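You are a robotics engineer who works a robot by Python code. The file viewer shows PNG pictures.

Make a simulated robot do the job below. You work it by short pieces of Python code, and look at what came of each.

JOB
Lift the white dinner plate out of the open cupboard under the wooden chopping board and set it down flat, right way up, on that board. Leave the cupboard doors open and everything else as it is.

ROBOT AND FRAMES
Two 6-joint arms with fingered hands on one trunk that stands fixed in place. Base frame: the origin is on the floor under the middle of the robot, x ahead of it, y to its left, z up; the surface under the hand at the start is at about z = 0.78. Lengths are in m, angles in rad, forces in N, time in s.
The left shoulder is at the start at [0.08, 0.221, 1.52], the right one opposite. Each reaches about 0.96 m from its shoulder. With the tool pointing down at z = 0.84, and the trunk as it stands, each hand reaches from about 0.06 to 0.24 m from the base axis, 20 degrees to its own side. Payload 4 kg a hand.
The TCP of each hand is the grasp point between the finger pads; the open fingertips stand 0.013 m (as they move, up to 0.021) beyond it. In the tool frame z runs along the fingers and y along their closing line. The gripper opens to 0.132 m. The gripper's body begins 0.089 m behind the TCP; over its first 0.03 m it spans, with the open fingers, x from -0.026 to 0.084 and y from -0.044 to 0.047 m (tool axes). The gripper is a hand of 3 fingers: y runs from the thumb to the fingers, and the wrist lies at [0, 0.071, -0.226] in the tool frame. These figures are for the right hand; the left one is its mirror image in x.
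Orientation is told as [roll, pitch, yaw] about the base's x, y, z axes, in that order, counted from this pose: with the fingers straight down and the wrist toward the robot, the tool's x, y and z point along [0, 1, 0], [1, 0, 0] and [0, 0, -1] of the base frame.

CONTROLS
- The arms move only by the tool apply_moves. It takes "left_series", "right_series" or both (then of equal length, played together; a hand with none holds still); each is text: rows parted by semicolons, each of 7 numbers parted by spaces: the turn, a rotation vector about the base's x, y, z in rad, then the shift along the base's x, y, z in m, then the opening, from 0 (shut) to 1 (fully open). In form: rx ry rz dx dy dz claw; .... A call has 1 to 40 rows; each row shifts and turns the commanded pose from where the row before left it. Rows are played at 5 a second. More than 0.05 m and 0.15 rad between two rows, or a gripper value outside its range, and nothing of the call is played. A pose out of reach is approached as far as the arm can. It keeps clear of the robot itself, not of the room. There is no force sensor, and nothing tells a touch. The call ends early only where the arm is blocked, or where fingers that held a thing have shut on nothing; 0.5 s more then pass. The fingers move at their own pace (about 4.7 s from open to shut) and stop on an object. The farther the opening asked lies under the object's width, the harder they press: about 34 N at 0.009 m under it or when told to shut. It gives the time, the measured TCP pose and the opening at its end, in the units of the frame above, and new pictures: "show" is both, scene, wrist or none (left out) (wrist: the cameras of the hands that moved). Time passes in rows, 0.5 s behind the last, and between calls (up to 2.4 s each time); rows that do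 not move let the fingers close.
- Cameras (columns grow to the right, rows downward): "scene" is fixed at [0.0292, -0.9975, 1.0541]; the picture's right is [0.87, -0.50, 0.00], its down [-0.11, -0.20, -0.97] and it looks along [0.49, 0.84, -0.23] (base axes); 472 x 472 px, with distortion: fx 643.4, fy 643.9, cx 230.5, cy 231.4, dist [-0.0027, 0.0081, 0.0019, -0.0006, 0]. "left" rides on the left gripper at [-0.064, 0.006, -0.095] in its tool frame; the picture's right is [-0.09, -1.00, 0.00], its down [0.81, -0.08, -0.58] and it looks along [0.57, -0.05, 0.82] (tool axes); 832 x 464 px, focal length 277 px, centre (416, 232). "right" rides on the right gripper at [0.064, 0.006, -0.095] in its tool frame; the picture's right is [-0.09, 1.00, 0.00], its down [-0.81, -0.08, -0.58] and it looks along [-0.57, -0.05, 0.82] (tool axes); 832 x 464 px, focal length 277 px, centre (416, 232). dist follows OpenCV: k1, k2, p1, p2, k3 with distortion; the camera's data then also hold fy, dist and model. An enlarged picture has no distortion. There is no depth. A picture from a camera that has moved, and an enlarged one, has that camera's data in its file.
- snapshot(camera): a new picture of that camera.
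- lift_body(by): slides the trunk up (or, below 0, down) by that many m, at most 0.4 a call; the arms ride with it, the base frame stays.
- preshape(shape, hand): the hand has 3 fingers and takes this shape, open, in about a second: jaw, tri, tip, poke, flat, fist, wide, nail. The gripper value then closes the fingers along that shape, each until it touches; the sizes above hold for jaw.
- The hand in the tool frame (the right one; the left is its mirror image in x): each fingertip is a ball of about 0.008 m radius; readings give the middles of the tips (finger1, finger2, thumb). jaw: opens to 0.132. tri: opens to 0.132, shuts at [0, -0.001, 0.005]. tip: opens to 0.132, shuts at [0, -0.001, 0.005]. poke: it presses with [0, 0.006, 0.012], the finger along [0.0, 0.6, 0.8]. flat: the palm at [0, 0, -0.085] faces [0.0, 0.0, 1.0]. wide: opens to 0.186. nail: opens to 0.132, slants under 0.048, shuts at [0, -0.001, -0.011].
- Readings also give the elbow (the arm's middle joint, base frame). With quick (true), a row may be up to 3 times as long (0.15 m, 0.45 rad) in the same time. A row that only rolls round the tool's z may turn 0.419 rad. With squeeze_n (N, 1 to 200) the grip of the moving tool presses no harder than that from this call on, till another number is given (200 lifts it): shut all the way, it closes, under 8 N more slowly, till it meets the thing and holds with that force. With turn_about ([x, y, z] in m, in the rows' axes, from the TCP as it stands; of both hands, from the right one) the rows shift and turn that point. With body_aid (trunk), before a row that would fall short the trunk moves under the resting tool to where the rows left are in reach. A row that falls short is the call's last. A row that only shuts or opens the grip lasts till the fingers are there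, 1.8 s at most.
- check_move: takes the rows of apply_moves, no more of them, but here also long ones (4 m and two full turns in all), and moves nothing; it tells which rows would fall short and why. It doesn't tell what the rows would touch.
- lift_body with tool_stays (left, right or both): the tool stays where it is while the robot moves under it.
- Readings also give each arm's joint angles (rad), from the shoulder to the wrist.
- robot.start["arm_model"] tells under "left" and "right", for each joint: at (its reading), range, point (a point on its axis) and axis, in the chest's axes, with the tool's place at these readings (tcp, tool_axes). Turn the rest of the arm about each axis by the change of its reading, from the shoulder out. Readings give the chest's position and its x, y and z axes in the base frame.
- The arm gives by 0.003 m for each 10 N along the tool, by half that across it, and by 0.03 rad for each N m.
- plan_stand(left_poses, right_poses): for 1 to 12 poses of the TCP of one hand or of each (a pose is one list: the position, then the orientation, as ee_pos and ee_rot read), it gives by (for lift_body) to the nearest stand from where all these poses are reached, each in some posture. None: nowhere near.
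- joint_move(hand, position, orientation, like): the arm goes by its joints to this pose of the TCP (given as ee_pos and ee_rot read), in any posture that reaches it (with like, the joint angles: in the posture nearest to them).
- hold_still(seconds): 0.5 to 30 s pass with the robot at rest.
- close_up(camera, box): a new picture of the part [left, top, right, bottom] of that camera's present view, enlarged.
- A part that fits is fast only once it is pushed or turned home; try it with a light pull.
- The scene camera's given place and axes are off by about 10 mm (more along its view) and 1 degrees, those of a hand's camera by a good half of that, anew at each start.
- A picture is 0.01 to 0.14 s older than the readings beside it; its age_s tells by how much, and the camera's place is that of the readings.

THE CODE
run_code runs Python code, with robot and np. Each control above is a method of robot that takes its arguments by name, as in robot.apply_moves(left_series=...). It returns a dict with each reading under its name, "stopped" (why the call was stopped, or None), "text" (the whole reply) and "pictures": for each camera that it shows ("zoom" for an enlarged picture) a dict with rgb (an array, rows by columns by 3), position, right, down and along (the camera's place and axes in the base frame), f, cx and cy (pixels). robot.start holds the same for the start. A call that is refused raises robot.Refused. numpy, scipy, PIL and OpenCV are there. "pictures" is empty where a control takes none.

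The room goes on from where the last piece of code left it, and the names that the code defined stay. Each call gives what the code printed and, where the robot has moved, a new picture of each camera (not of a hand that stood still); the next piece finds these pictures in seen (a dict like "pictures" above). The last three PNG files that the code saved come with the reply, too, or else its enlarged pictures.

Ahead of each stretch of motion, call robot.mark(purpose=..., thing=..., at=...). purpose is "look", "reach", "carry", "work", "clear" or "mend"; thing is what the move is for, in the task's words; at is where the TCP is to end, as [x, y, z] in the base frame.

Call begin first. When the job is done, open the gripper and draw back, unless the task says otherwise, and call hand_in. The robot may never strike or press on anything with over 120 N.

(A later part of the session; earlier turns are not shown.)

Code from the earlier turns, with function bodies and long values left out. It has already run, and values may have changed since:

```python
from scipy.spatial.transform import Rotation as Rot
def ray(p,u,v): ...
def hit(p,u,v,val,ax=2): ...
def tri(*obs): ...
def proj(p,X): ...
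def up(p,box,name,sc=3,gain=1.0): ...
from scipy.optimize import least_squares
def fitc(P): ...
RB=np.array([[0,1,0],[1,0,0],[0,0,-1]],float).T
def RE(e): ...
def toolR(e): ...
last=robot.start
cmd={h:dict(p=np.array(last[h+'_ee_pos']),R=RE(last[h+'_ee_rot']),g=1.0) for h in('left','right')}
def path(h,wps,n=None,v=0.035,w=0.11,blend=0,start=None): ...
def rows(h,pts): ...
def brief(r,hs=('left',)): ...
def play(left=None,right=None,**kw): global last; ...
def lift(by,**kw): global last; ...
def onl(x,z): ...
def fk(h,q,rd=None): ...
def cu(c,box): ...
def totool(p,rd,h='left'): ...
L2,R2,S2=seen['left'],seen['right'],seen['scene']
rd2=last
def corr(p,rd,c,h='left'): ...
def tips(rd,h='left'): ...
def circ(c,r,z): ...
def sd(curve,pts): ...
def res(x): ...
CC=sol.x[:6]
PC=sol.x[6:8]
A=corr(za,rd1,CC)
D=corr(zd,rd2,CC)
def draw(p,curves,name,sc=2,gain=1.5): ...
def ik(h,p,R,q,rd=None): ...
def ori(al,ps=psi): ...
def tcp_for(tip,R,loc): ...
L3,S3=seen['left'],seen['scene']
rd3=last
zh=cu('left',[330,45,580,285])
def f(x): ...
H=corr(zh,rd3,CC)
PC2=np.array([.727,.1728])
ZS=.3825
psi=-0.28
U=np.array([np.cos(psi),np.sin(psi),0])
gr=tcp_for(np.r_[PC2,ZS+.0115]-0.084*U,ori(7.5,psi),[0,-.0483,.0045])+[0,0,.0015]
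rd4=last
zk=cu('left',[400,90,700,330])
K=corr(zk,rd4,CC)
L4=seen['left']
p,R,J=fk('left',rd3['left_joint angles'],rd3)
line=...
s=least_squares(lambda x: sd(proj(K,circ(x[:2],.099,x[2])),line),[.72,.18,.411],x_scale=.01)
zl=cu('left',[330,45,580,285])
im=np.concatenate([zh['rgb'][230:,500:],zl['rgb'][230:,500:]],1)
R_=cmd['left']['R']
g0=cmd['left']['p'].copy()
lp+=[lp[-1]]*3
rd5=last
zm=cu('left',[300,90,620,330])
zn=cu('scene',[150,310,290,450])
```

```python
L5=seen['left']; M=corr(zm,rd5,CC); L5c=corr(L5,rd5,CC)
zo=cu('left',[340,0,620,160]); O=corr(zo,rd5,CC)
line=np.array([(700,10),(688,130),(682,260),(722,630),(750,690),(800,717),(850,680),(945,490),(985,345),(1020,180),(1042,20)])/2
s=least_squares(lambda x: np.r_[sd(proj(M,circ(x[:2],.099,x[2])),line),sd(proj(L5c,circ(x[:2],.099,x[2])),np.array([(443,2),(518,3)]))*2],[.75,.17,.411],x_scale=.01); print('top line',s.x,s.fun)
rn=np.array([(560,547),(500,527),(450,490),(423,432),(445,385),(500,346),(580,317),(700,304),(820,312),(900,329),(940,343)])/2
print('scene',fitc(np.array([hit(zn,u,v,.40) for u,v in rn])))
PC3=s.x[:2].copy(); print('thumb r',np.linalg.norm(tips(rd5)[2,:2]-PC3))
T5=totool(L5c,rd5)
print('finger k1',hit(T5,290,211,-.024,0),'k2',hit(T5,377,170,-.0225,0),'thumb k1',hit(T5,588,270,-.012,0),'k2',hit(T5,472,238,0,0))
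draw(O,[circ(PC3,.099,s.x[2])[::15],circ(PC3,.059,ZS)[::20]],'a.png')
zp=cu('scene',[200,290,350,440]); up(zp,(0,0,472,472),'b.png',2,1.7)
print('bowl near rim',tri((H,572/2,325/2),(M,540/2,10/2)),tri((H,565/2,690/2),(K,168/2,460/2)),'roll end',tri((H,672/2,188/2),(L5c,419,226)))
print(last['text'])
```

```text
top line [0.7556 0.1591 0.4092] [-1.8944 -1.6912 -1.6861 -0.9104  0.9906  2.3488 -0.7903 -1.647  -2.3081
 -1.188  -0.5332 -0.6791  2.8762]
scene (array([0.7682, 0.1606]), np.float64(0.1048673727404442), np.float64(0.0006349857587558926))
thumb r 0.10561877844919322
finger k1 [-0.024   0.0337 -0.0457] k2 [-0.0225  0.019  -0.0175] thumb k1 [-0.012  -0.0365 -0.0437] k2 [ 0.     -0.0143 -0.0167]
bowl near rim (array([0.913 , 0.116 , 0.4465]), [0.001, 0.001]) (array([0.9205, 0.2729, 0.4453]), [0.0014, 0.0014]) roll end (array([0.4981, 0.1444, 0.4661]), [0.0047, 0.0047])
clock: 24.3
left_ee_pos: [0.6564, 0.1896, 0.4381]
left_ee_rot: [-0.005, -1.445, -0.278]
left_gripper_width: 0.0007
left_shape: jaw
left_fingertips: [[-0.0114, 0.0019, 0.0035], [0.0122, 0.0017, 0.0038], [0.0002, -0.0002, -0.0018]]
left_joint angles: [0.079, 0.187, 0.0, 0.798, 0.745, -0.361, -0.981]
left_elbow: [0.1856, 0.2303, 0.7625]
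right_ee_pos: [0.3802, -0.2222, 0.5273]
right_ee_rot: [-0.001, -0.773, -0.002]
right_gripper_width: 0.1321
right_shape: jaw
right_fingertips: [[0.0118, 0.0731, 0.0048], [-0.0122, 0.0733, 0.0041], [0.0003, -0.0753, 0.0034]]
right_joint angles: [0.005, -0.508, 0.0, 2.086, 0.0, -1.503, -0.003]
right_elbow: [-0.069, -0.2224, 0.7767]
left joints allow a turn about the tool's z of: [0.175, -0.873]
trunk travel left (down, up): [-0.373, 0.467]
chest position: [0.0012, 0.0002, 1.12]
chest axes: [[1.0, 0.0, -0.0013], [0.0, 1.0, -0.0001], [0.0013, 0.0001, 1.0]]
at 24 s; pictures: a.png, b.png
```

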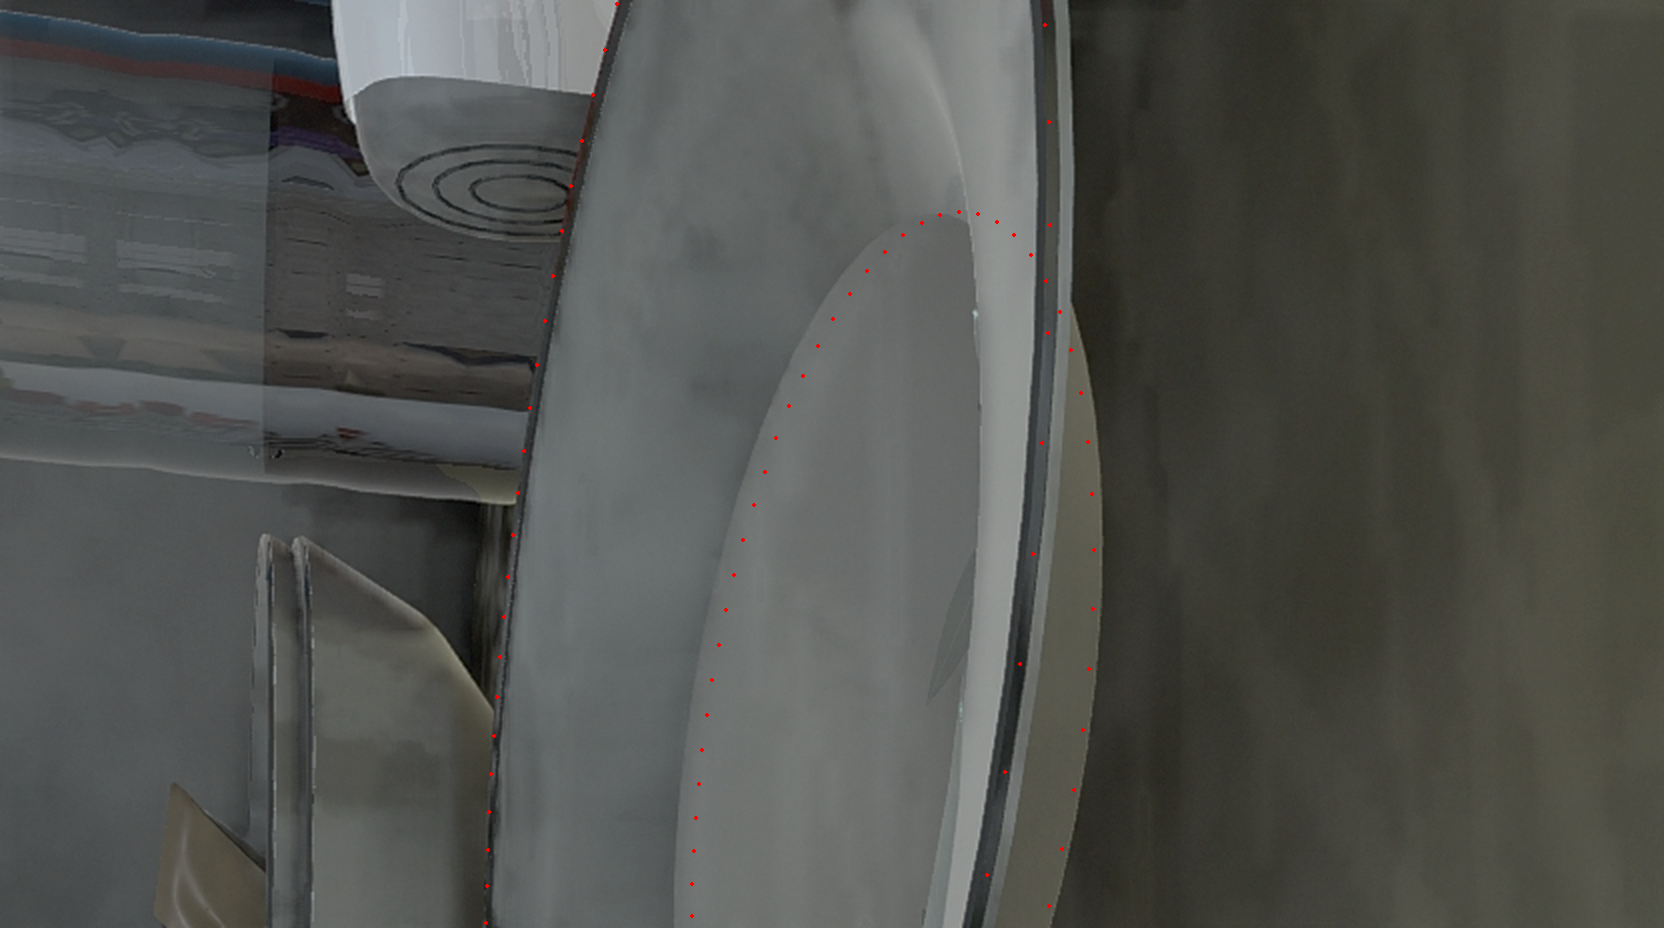

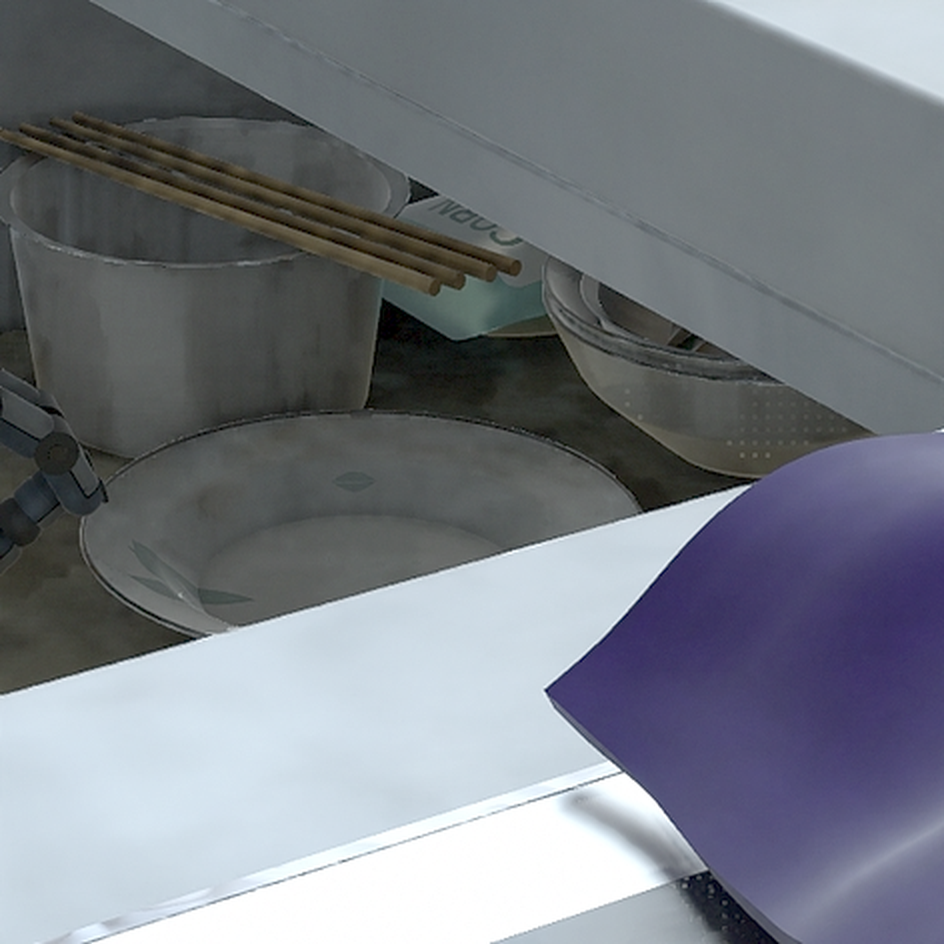

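```python
# bowl silhouette: base contact and rim
print('bowl base K',hit(K,332/2,125/2,.39),hit(K,330/2,343/2,.39))
print('bowl base front D',hit(D,380/2,610/2,ZS),hit(D,372/2,555/2,ZS),hit(D,372/2,680/2,ZS))
def tang(p,u,v,c):
    o,d=ray(p,u,v); n=np.array([-d[1],d[0]]);n/=np.linalg.norm(n); t=((c-o[:2])@d[:2])/(d[:2]@d[:2]); return abs((c-o[:2])@n),o[2]+t*d[2]
obs=[(H,567/2,326/2),(H,560/2,691/2),(M,535/2,9/2),(K,160/2,460/2),(D,192/2,385/2),(corr(L4,rd4,CC),377,83)]
s=least_squares(lambda x:[tang(*o,x[:2])[0]-x[2] for o in obs]+[tang(*o,x[:2])[1]-x[3] for o in obs],[.92,.195,.08,.446]); print('bowl',s.x,s.fun); BW=s.x
print('bowl r at kink',tang(K,258/2,60/2,BW[:2]),tang(K,262/2,418/2,BW[:2]),'centre dist',np.linalg.norm(BW[:2]-PC3))
print('roll',hit(D,458/2,100/2,.39),tri((D,360/2,246/2),(O,520/2,192/2)))
print('apron bottom',hit(A,478/1.5,3/1.5,.536,0),hit(A,270/1.5,690/1.5,.536,0))
psi=-0.28; U=np.array([np.cos(psi),np.sin(psi),0])
def thumb_at(r,h,al,w,c=None): 
    c=PC3 if c is None else c
    return (tcp_for(np.r_[c,ZS+h]-r*U,ori(al,psi),[0,-(w/2+.008),.004])+[0,0,.002],ori(al,psi),w/.132)
wps=[thumb_at(.120,.040,17,.014),thumb_at(.119,.016,28,.027),thumb_at(.106,.0105,32,.027),thumb_at(.084,.010,32,.027)]
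lp=path('left',wps,v=.008,w=.06,blend=.7); print(len(lp))
q=last['left_joint angles']
for p,R,g in lp:
    q,er=ik('left',p,R,q); J=fk('left',q)[2]; a=J[5]-J[4]; a/=np.linalg.norm(a); d=np.array([.536,J[5][1],.70])-J[5]
    t=p+R.as_matrix()@RB@[0,-(g*.066+.008),.004]
    print(p,round(g,2),'thumb r,h',round(np.linalg.norm(t[:2]-PC3),4),round(t[2]-ZS,4),'q4',round(q[3],2),'wrist',J[5],'gap',round(np.linalg.norm(d-(d@a)*a),3))
print(robot.check_move(left_series=rows('left',lp))['text'])
```

```text
bowl base K [0.9212 0.1578 0.39  ] [0.9071 0.2275 0.39  ]
bowl base front D [0.9192 0.1905 0.3825] [0.93   0.1704 0.3825] [0.9314 0.2202 0.3825]
bowl [0.9605 0.1963 0.0844 0.4464] [-0.0011  0.0008  0.0015 -0.0008  0.     -0.0003  0.0016  0.0016 -0.0008
 -0.0004  0.0005 -0.0024]
bowl r at kink (np.float64(0.05967381504282218), np.float64(0.4104878227709337)) (np.float64(0.06792548394814515), np.float64(0.4068539938481617)) centre dist 0.20824379783840355
roll [0.8136 0.0371 0.39  ] (array([0.8463, 0.0725, 0.4111]), [0.0003, 0.0003])
apron bottom [0.536  0.0634 0.7071] [0.536  0.2013 0.7064]
15
[0.6559 0.192  0.4409] 0.01 thumb r,h 0.1022 0.0496 q4 0.81 wrist [0.4505 0.2511 0.5422] gap 0.179
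[0.6536 0.192  0.4408] 0.02 thumb r,h 0.1047 0.0484 q4 0.84 wrist [0.4506 0.2504 0.5472] gap 0.175
[0.6498 0.1921 0.4406] 0.05 thumb r,h 0.1091 0.0464 q4 0.9 wrist [0.4511 0.2492 0.5553] gap 0.168
[0.6446 0.1921 0.4402] 0.08 thumb r,h 0.1154 0.0438 q4 0.97 wrist [0.4522 0.2474 0.5662] gap 0.157
[0.642  0.1919 0.438 ] 0.11 thumb r,h 0.1192 0.0395 q4 1.0 wrist [0.4566 0.2452 0.5748] gap 0.147
[0.6433 0.1914 0.4331] 0.14 thumb r,h 0.1194 0.0329 q4 1.0 wrist [0.4655 0.2426 0.5803] gap 0.138
[0.6453 0.1909 0.4277] 0.17 thumb r,h 0.1191 0.026 q4 0.98 wrist [0.4755 0.2397 0.5849] gap 0.13
[0.6478 0.1901 0.4227] 0.2 thumb r,h 0.1184 0.0195 q4 0.96 wrist [0.4866 0.2365 0.5894] gap 0.121
[0.6529 0.1887 0.4191] 0.2 thumb r,h 0.114 0.0159 q4 0.92 wrist [0.4977 0.2333 0.5918] gap 0.114
[0.6595 0.1868 0.4164] 0.2 thumb r,h 0.1079 0.0135 q4 0.88 wrist [0.5098 0.2298 0.5944] gap 0.107
[0.6663 0.1848 0.4153] 0.2 thumb r,h 0.1009 0.0124 q4 0.83 wrist [0.5184 0.2273 0.5948] gap 0.103
[0.6734 0.1828 0.4151] 0.2 thumb r,h 0.0936 0.0122 q4 0.79 wrist [0.5255 0.2253 0.5947] gap 0.099
[0.6785 0.1813 0.4149] 0.2 thumb r,h 0.0883 0.0121 q4 0.75 wrist [0.5306 0.2238 0.5945] gap 0.097
[0.6816 0.1804 0.4149] 0.2 thumb r,h 0.0851 0.012 q4 0.73 wrist [0.5337 0.2229 0.5945] gap 0.095
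[0.6826 0.1801 0.4149] 0.2 thumb r,h 0.084 0.012 q4 0.72 wrist [0.5347 0.2227 0.5944] gap 0.094
every row is in reach
left fingertips at the last pose, as now bent (base frame): [[0.683, 0.166, 0.413], [0.69, 0.189, 0.413], [0.681, 0.179, 0.414]]
at 24 s; pictures: scene
```

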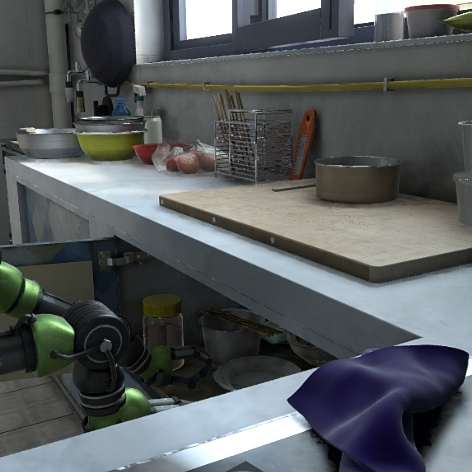

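```python
lp=[(p,R,.205) for p,R,g in lp]
robot.mark(purpose='mend',thing='white dinner plate',at=[float(x) for x in lp[-1][0]])
r=play(left=lp); rd6=last
zq=cu('left',[260,90,620,330]); Q=corr(zq,rd6,CC); print(tips(rd6))
draw(Q,[circ(PC3,.099,.4092)[::10],tips(rd6)],'a.png')
zr=cu('scene',[150,310,290,450]); up({'rgb':np.concatenate([zn['rgb'],zr['rgb']],1)},(0,0,944,472),'b.png',1.8,1.7)
```

```text
t 27.8 stopped None chest [0.0015, 0.0001, 1.12]
left [0.6829, 0.1777, 0.4135] [0.009, -1.02, -0.291] 0.0286 [[-0.0119, 0.0207, 0.005], [0.012, 0.0205, 0.0045], [0.0001, -0.0235, 0.0032]] [0.0, 0.353, 0.0, 0.749, 0.119, -0.792, -0.354] elbow [0.2463, 0.2226, 0.7817]
[[0.694  0.162  0.4285]
 [0.7002 0.1851 0.4287]
 [0.6738 0.1806 0.3918]]
at 28 s; pictures: scene, left, a.png, b.png
```

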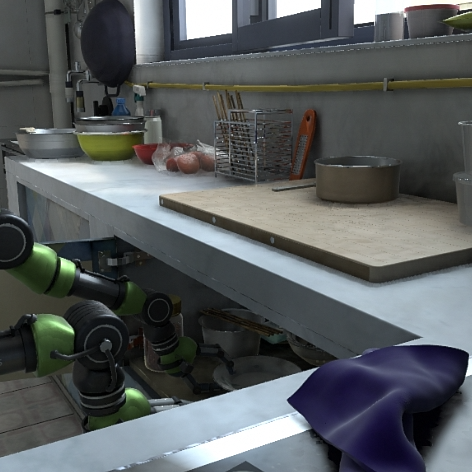

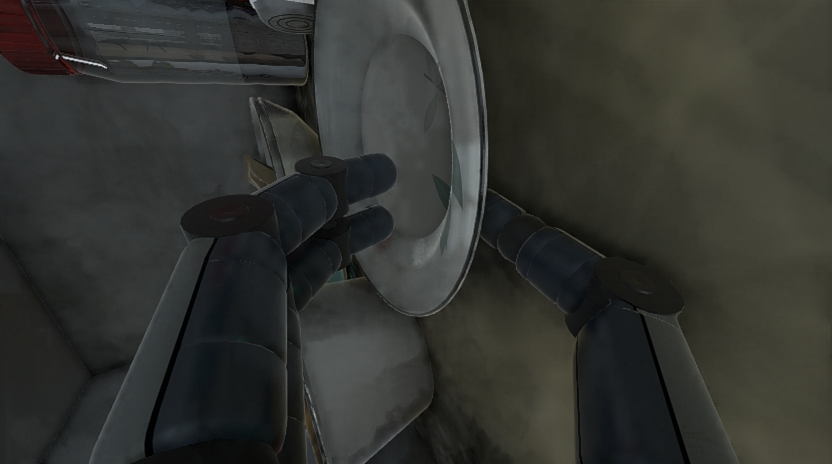

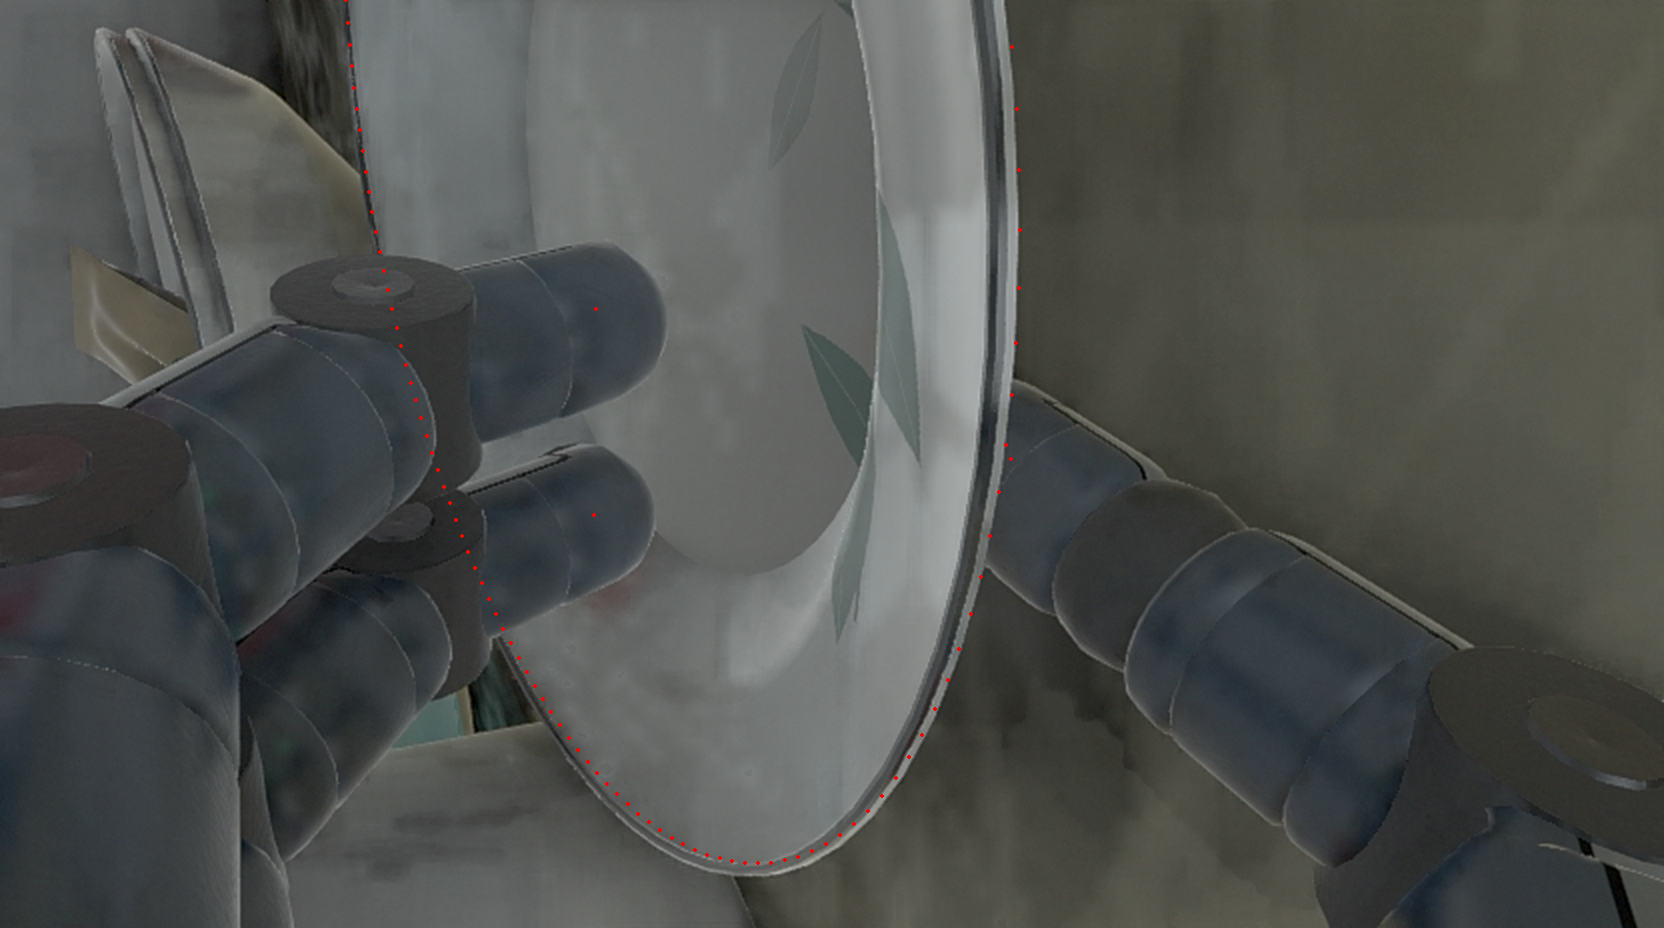

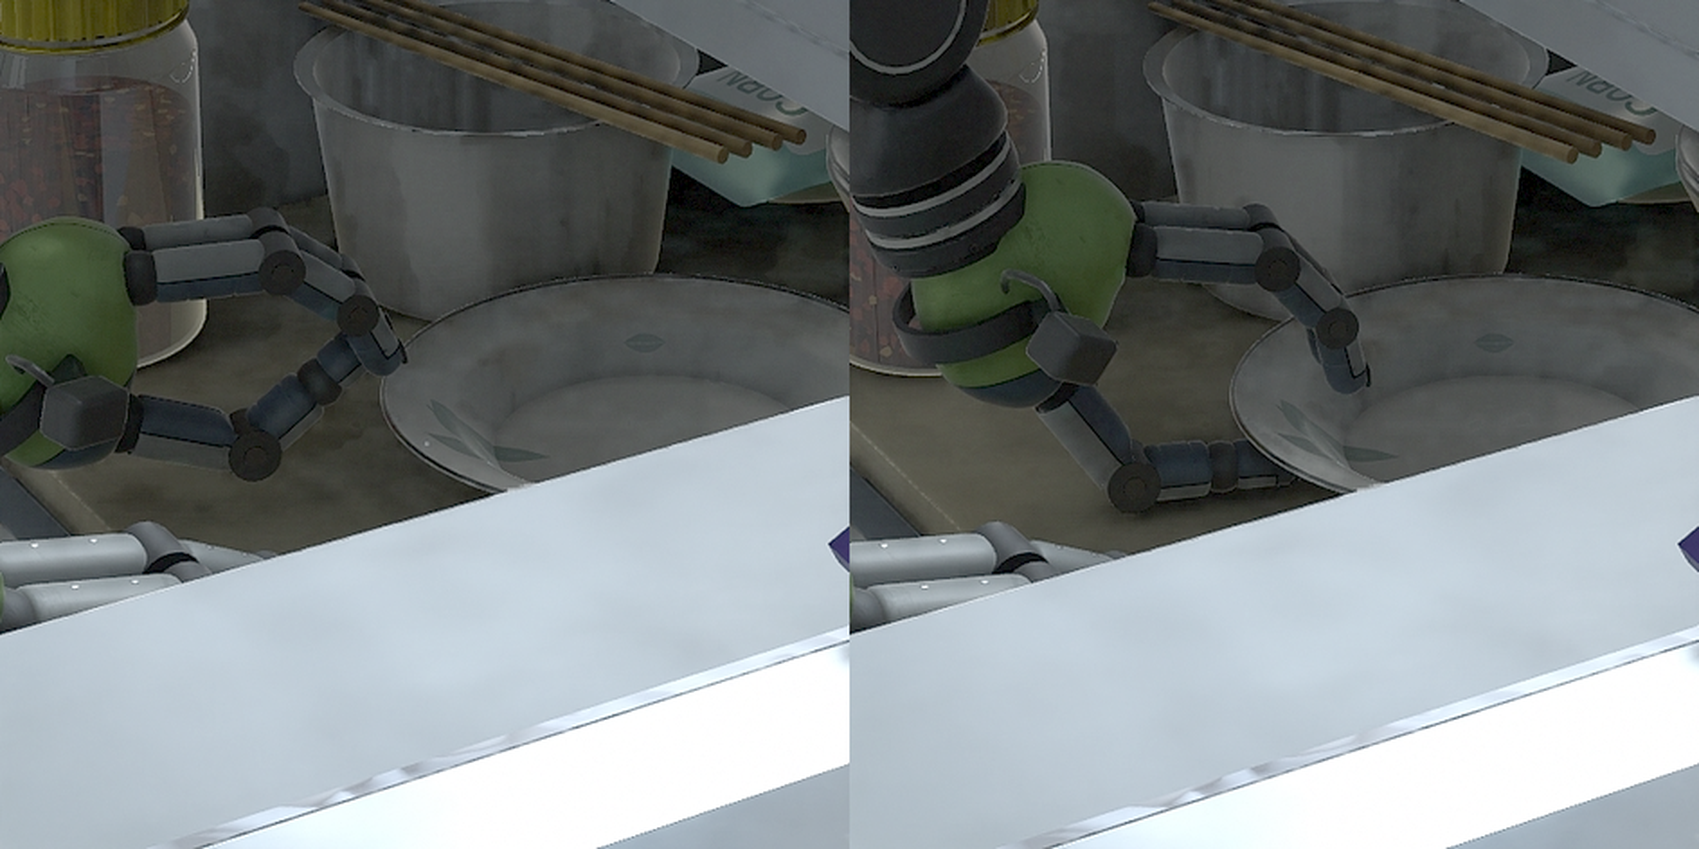

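```python
R_=cmd['left']['R']; g0=cmd['left']['p'].copy()
lp=[(g0-.003*a*U+[0,0,-.0035*a*a],R_,.205*(1-a)) for a in np.arange(1,7)/6]
lp+=[lp[-1]]
r=play(left=lp); rd7=last
def look(rd):
    zs=cu('left',[260,90,620,330]); print(tips(rd)); draw(corr(zs,rd,CC),[tips(rd)],'a.png'); return zs
zs=look(rd7)
zt=cu('scene',[150,310,290,450]); up({'rgb':np.concatenate([zr['rgb'],zt['rgb']],1)},(0,0,944,472),'b.png',1.8,1.7)
```

```text
t 30.0 stopped None chest [0.0015, 0.0001, 1.12]
left [0.6814, 0.1783, 0.4094] [0.011, -1.023, -0.289] 0.0104 [[-0.0131, 0.0074, 0.003], [0.0126, 0.0068, 0.0033], [-0.0001, -0.0072, 0.0004]] [0.0, 0.353, 0.0, 0.735, 0.122, -0.777, -0.358] elbow [0.2463, 0.2226, 0.7817]
[[0.6839 0.1639 0.4141]
 [0.691  0.1886 0.4136]
 [0.6781 0.1792 0.403 ]]
at 30 s; pictures: scene, left, a.png, b.png
```

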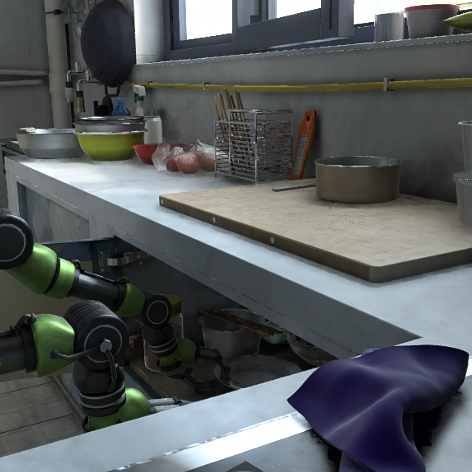

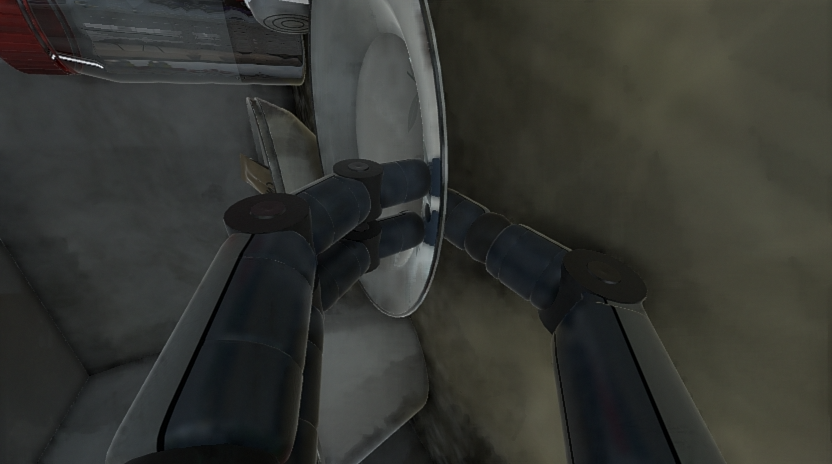

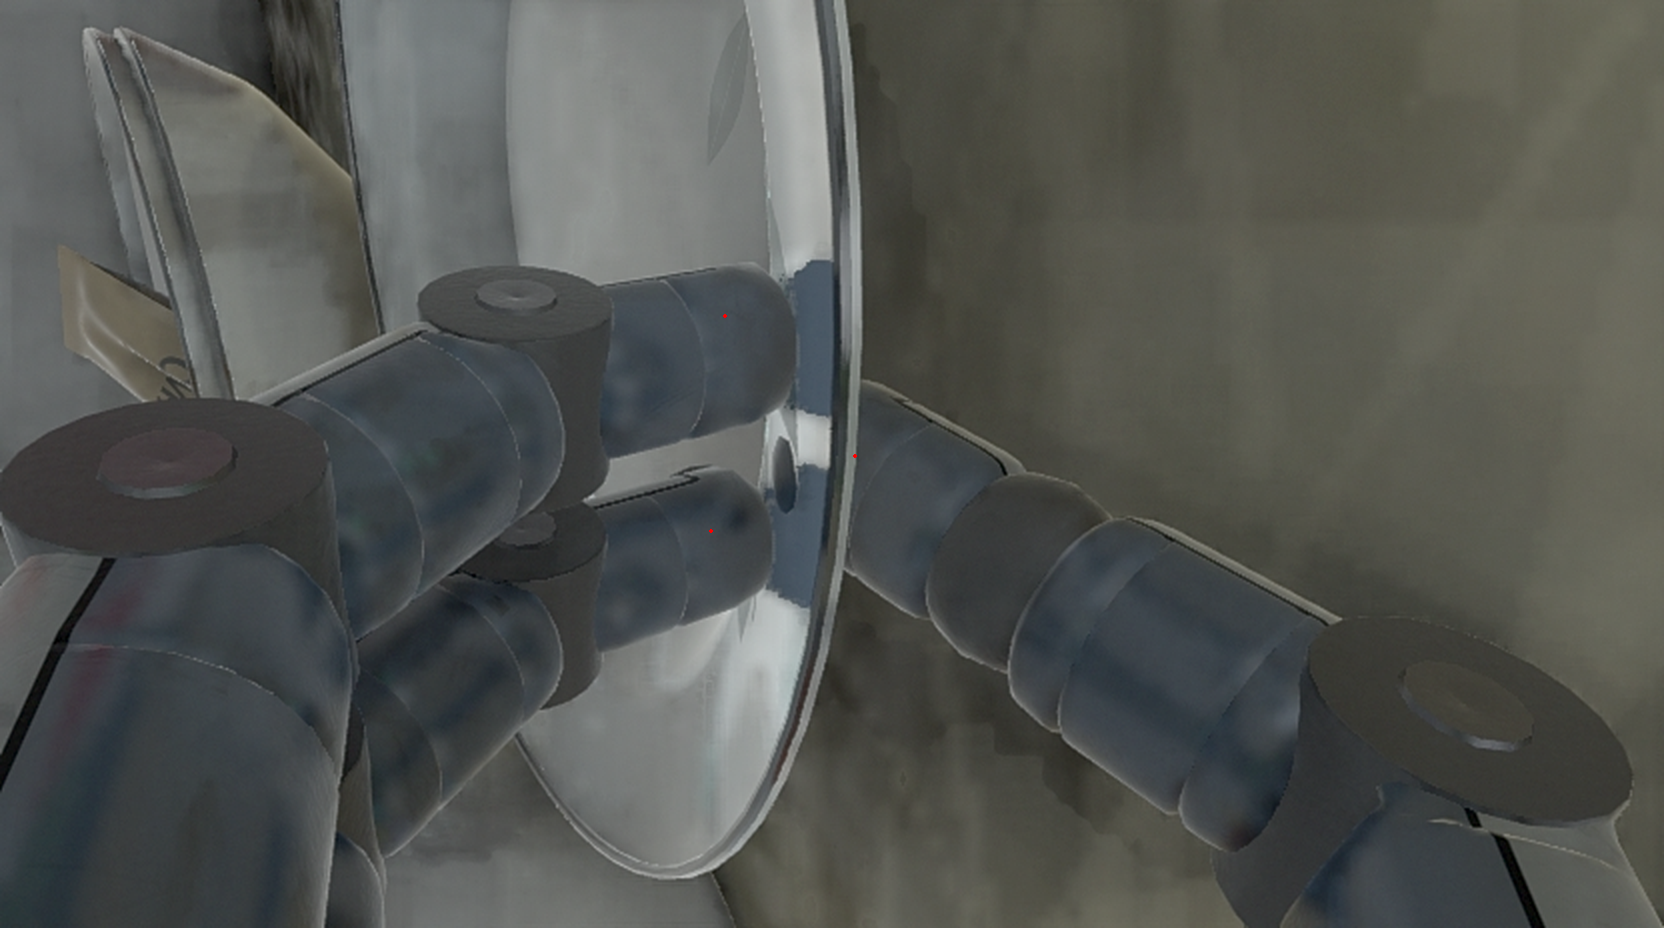

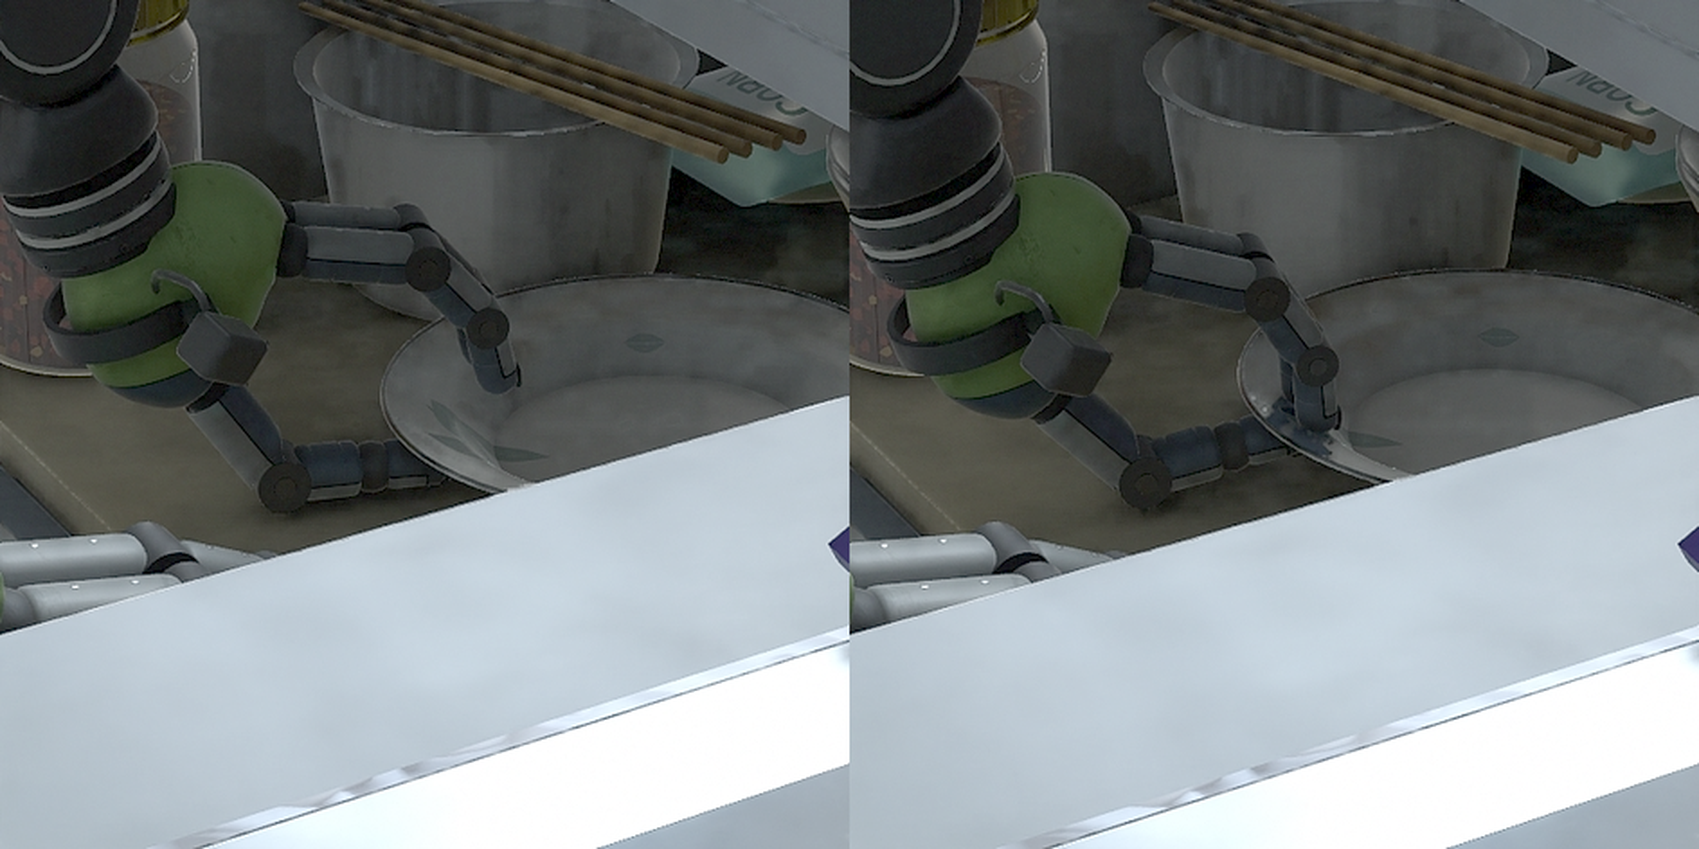

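```python
def plate_pts(x,r,dz):
    Rm=Rot.from_rotvec([x[3],x[4],0]).as_matrix(); return circ([0,0],r,dz)@Rm.T+x[:3]
def fitplate(rd,obs,x0):
    def f(x): return np.concatenate([sd(proj(P,plate_pts(x,r,dz)),np.array(pts,float))*w for P,pts,r,dz,w in obs])
    s=least_squares(f,x0,x_scale=[.01,.01,.01,.1,.1],loss='soft_l1'); x=s.x; Rm=Rot.from_rotvec([x[3],x[4],0]).as_matrix()
    t=(tips(rd)-x[:3])@Rm
    print('plate',x[:3],'tilt x,y deg',np.degrees(x[3:]),'rms',np.sqrt(np.mean(s.fun**2)).round(2),'foot lowest',plate_pts(x,.06,-.027)[:,2].min().round(4))
    print('tips r',np.linalg.norm(t[:,:2],axis=1),'h',t[:,2]+.027,'normal in tool',toolR(rd['left_ee_rot']).T@Rm[:,2]); return x
Z=corr(zs,rd7,CC); L7=corr(seen['left'],rd7,CC)
X7=fitplate(rd7,[(Z,np.array([(338,10),(350,170),(378,320),(525,750),(580,830),(660,872),(730,842),(790,740),(825,600),(840,400),(840,200),(828,20)])/2,.099,0,1),(L7,[(312,3),(425,3)],.099,0,2),(Z,np.array([(512,10),(505,120),(517,255)])/2,.0597,-.0222,.5)],np.r_[PC3,.412,0,.05])
g0=cmd['left']['p'].copy()
robot.mark(purpose='carry',thing='white dinner plate',at=[0.67,0.06,0.83])
lp=path('left',[(g0+[-.07,0,.018],ori(22,psi),0)],v=.012,w=.04)
r=play(left=lp); rd8=last
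zu=look(rd8)
zv=cu('scene',[130,300,290,460]); up(zv,(0,0,472,472),'b.png',2,1.7)
```

```text
plate [0.7589 0.1598 0.412 ] tilt x,y deg [1.6141 3.1431] rms 1.51 foot lowest 0.3813
tips r [0.075  0.0737 0.0824] h [0.0249 0.0241 0.0131] normal in tool [-0.0062  0.8836 -0.4682]
t 32.2 stopped None chest [0.0012, 0.0001, 1.12]
left [0.6121, 0.1775, 0.4271] [0.01, -1.188, -0.29] 0.0099 [[-0.0131, 0.0074, 0.003], [0.0122, 0.0084, 0.0029], [0.0, -0.0061, -0.0001]] [0.023, 0.045, 0.0, 1.119, 0.216, -0.702, -0.438] elbow [0.1345, 0.2218, 0.7467]
[[0.6138 0.1634 0.4328]
 [0.6211 0.1876 0.4339]
 [0.6098 0.1782 0.4215]]
at 32 s; pictures: scene, left, a.png, b.png
```

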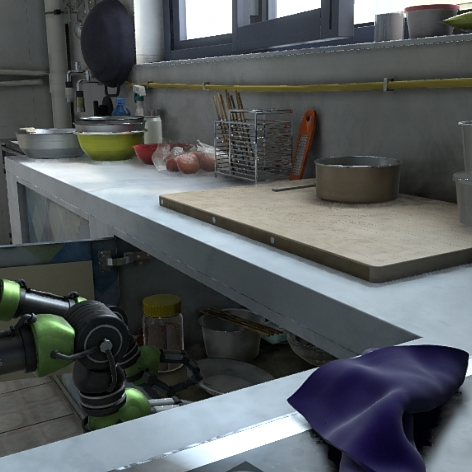

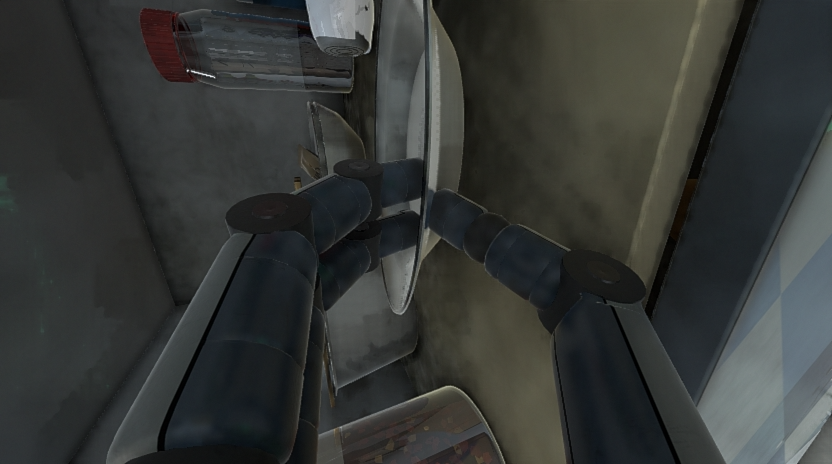

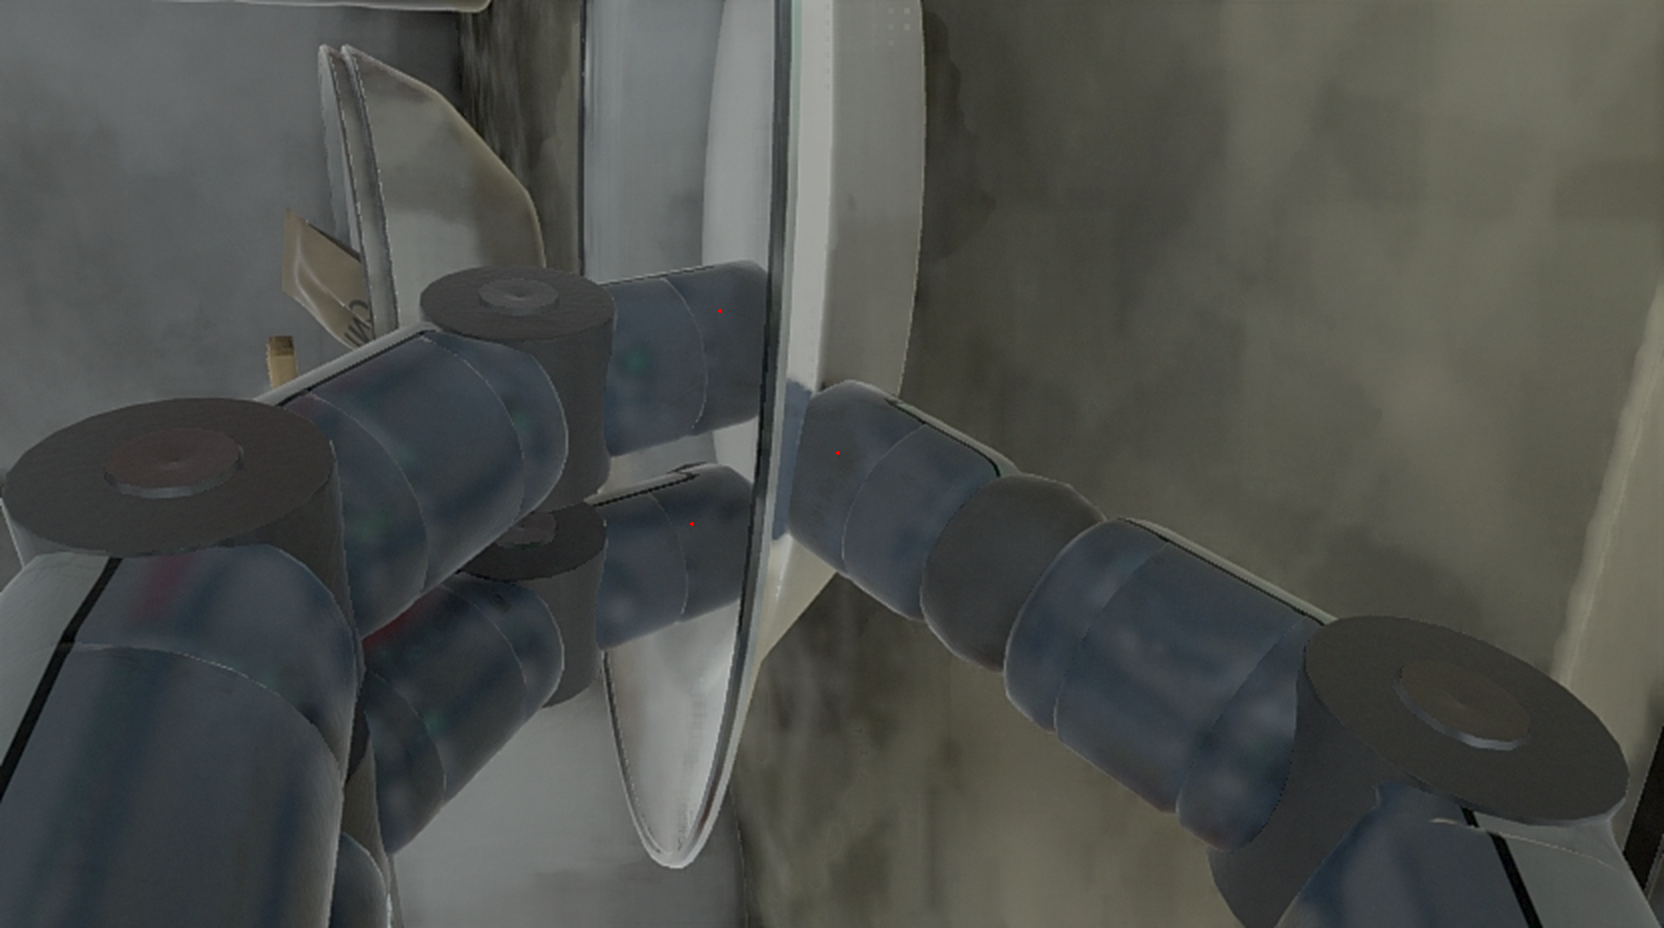

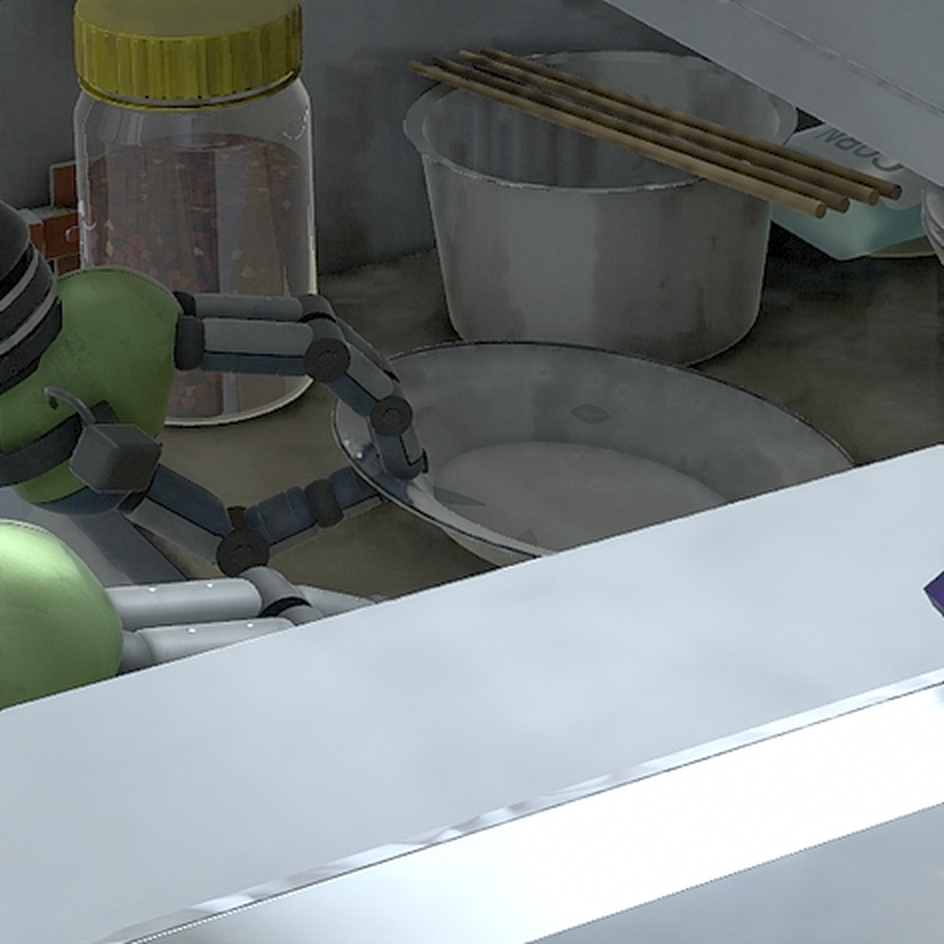

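```python
Z=corr(zu,rd8,CC); L8=corr(seen['left'],rd8,CC)
X8=fitplate(rd8,[(Z,np.array([(583,10),(580,150),(582,260),(608,670),(625,780),(650,845),(677,864),(705,830),(730,720),(755,540),(773,330),(782,150),(783,10)])/2,.099,0,1),(L8,[(382,3),(425,3)],.099,0,2),(Z,np.array([(724,10),(708,130),(703,255)])/2,.0597,-.0222,.5)],X7+[-.07,0,.008,0,.12])
```

```text
plate [0.6884 0.1607 0.4192] tilt x,y deg [ 3.6157 10.4579] rms 0.9 foot lowest 0.3811
tips r [0.0759 0.074  0.0795] h [0.0267 0.0275 0.0139] normal in tool [-0.0063  0.982  -0.1888]
at 32 s; pictures: none, as the robot has not moved
```

```python
g0=cmd['left']['p'].copy()
lp=path('left',[(g0+[-.012,0,.021],ori(-10,psi),0)],v=.012,w=.05)
q=last['left_joint angles']
for p,R,g in lp[::3]+lp[-1:]: q,er=ik('left',p,R,q); print(q)
r=play(left=lp); rd9=last
zw=look(rd9)
zx=cu('scene',[130,300,290,460]); up(zx,(0,0,472,472),'b.png',2,1.7)
```

```text
[ 0.0301  0.0499  0.      1.1151  0.2254 -0.705  -0.4478]
[ 0.0418  0.0326  0.      1.0881  0.3232 -0.5839 -0.5433]
[ 0.0578  0.025   0.      1.0171  0.5794 -0.4116 -0.7979]
[ 0.0713  0.0425  0.      0.9039  1.148  -0.2894 -1.3672]
[ 0.0811  0.0937  0.      0.7335  1.9715 -0.3268 -2.1954]
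[ 0.0839  0.1313  0.      0.632   2.2265 -0.3992 -2.4549]
[ 0.0839  0.1314  0.      0.6318  2.2269 -0.3993 -2.4552]
t 36.3 stopped None chest [0.0014, 0.0002, 1.12]
left [0.5971, 0.1797, 0.4473] [3.135, -1.39, 2.865] 0.0091 [[-0.0124, 0.0082, 0.0038], [0.0122, 0.0077, 0.0038], [0.0, -0.0061, -0.0001]] [0.082, 0.134, 0.0, 0.613, 2.272, -0.417, -2.505] elbow [0.1699, 0.2288, 0.7548]
[[0.5958 0.1672 0.456 ]
 [0.6028 0.1907 0.4556]
 [0.5981 0.1794 0.4413]]
at 36 s; pictures: scene, left, a.png, b.png
```

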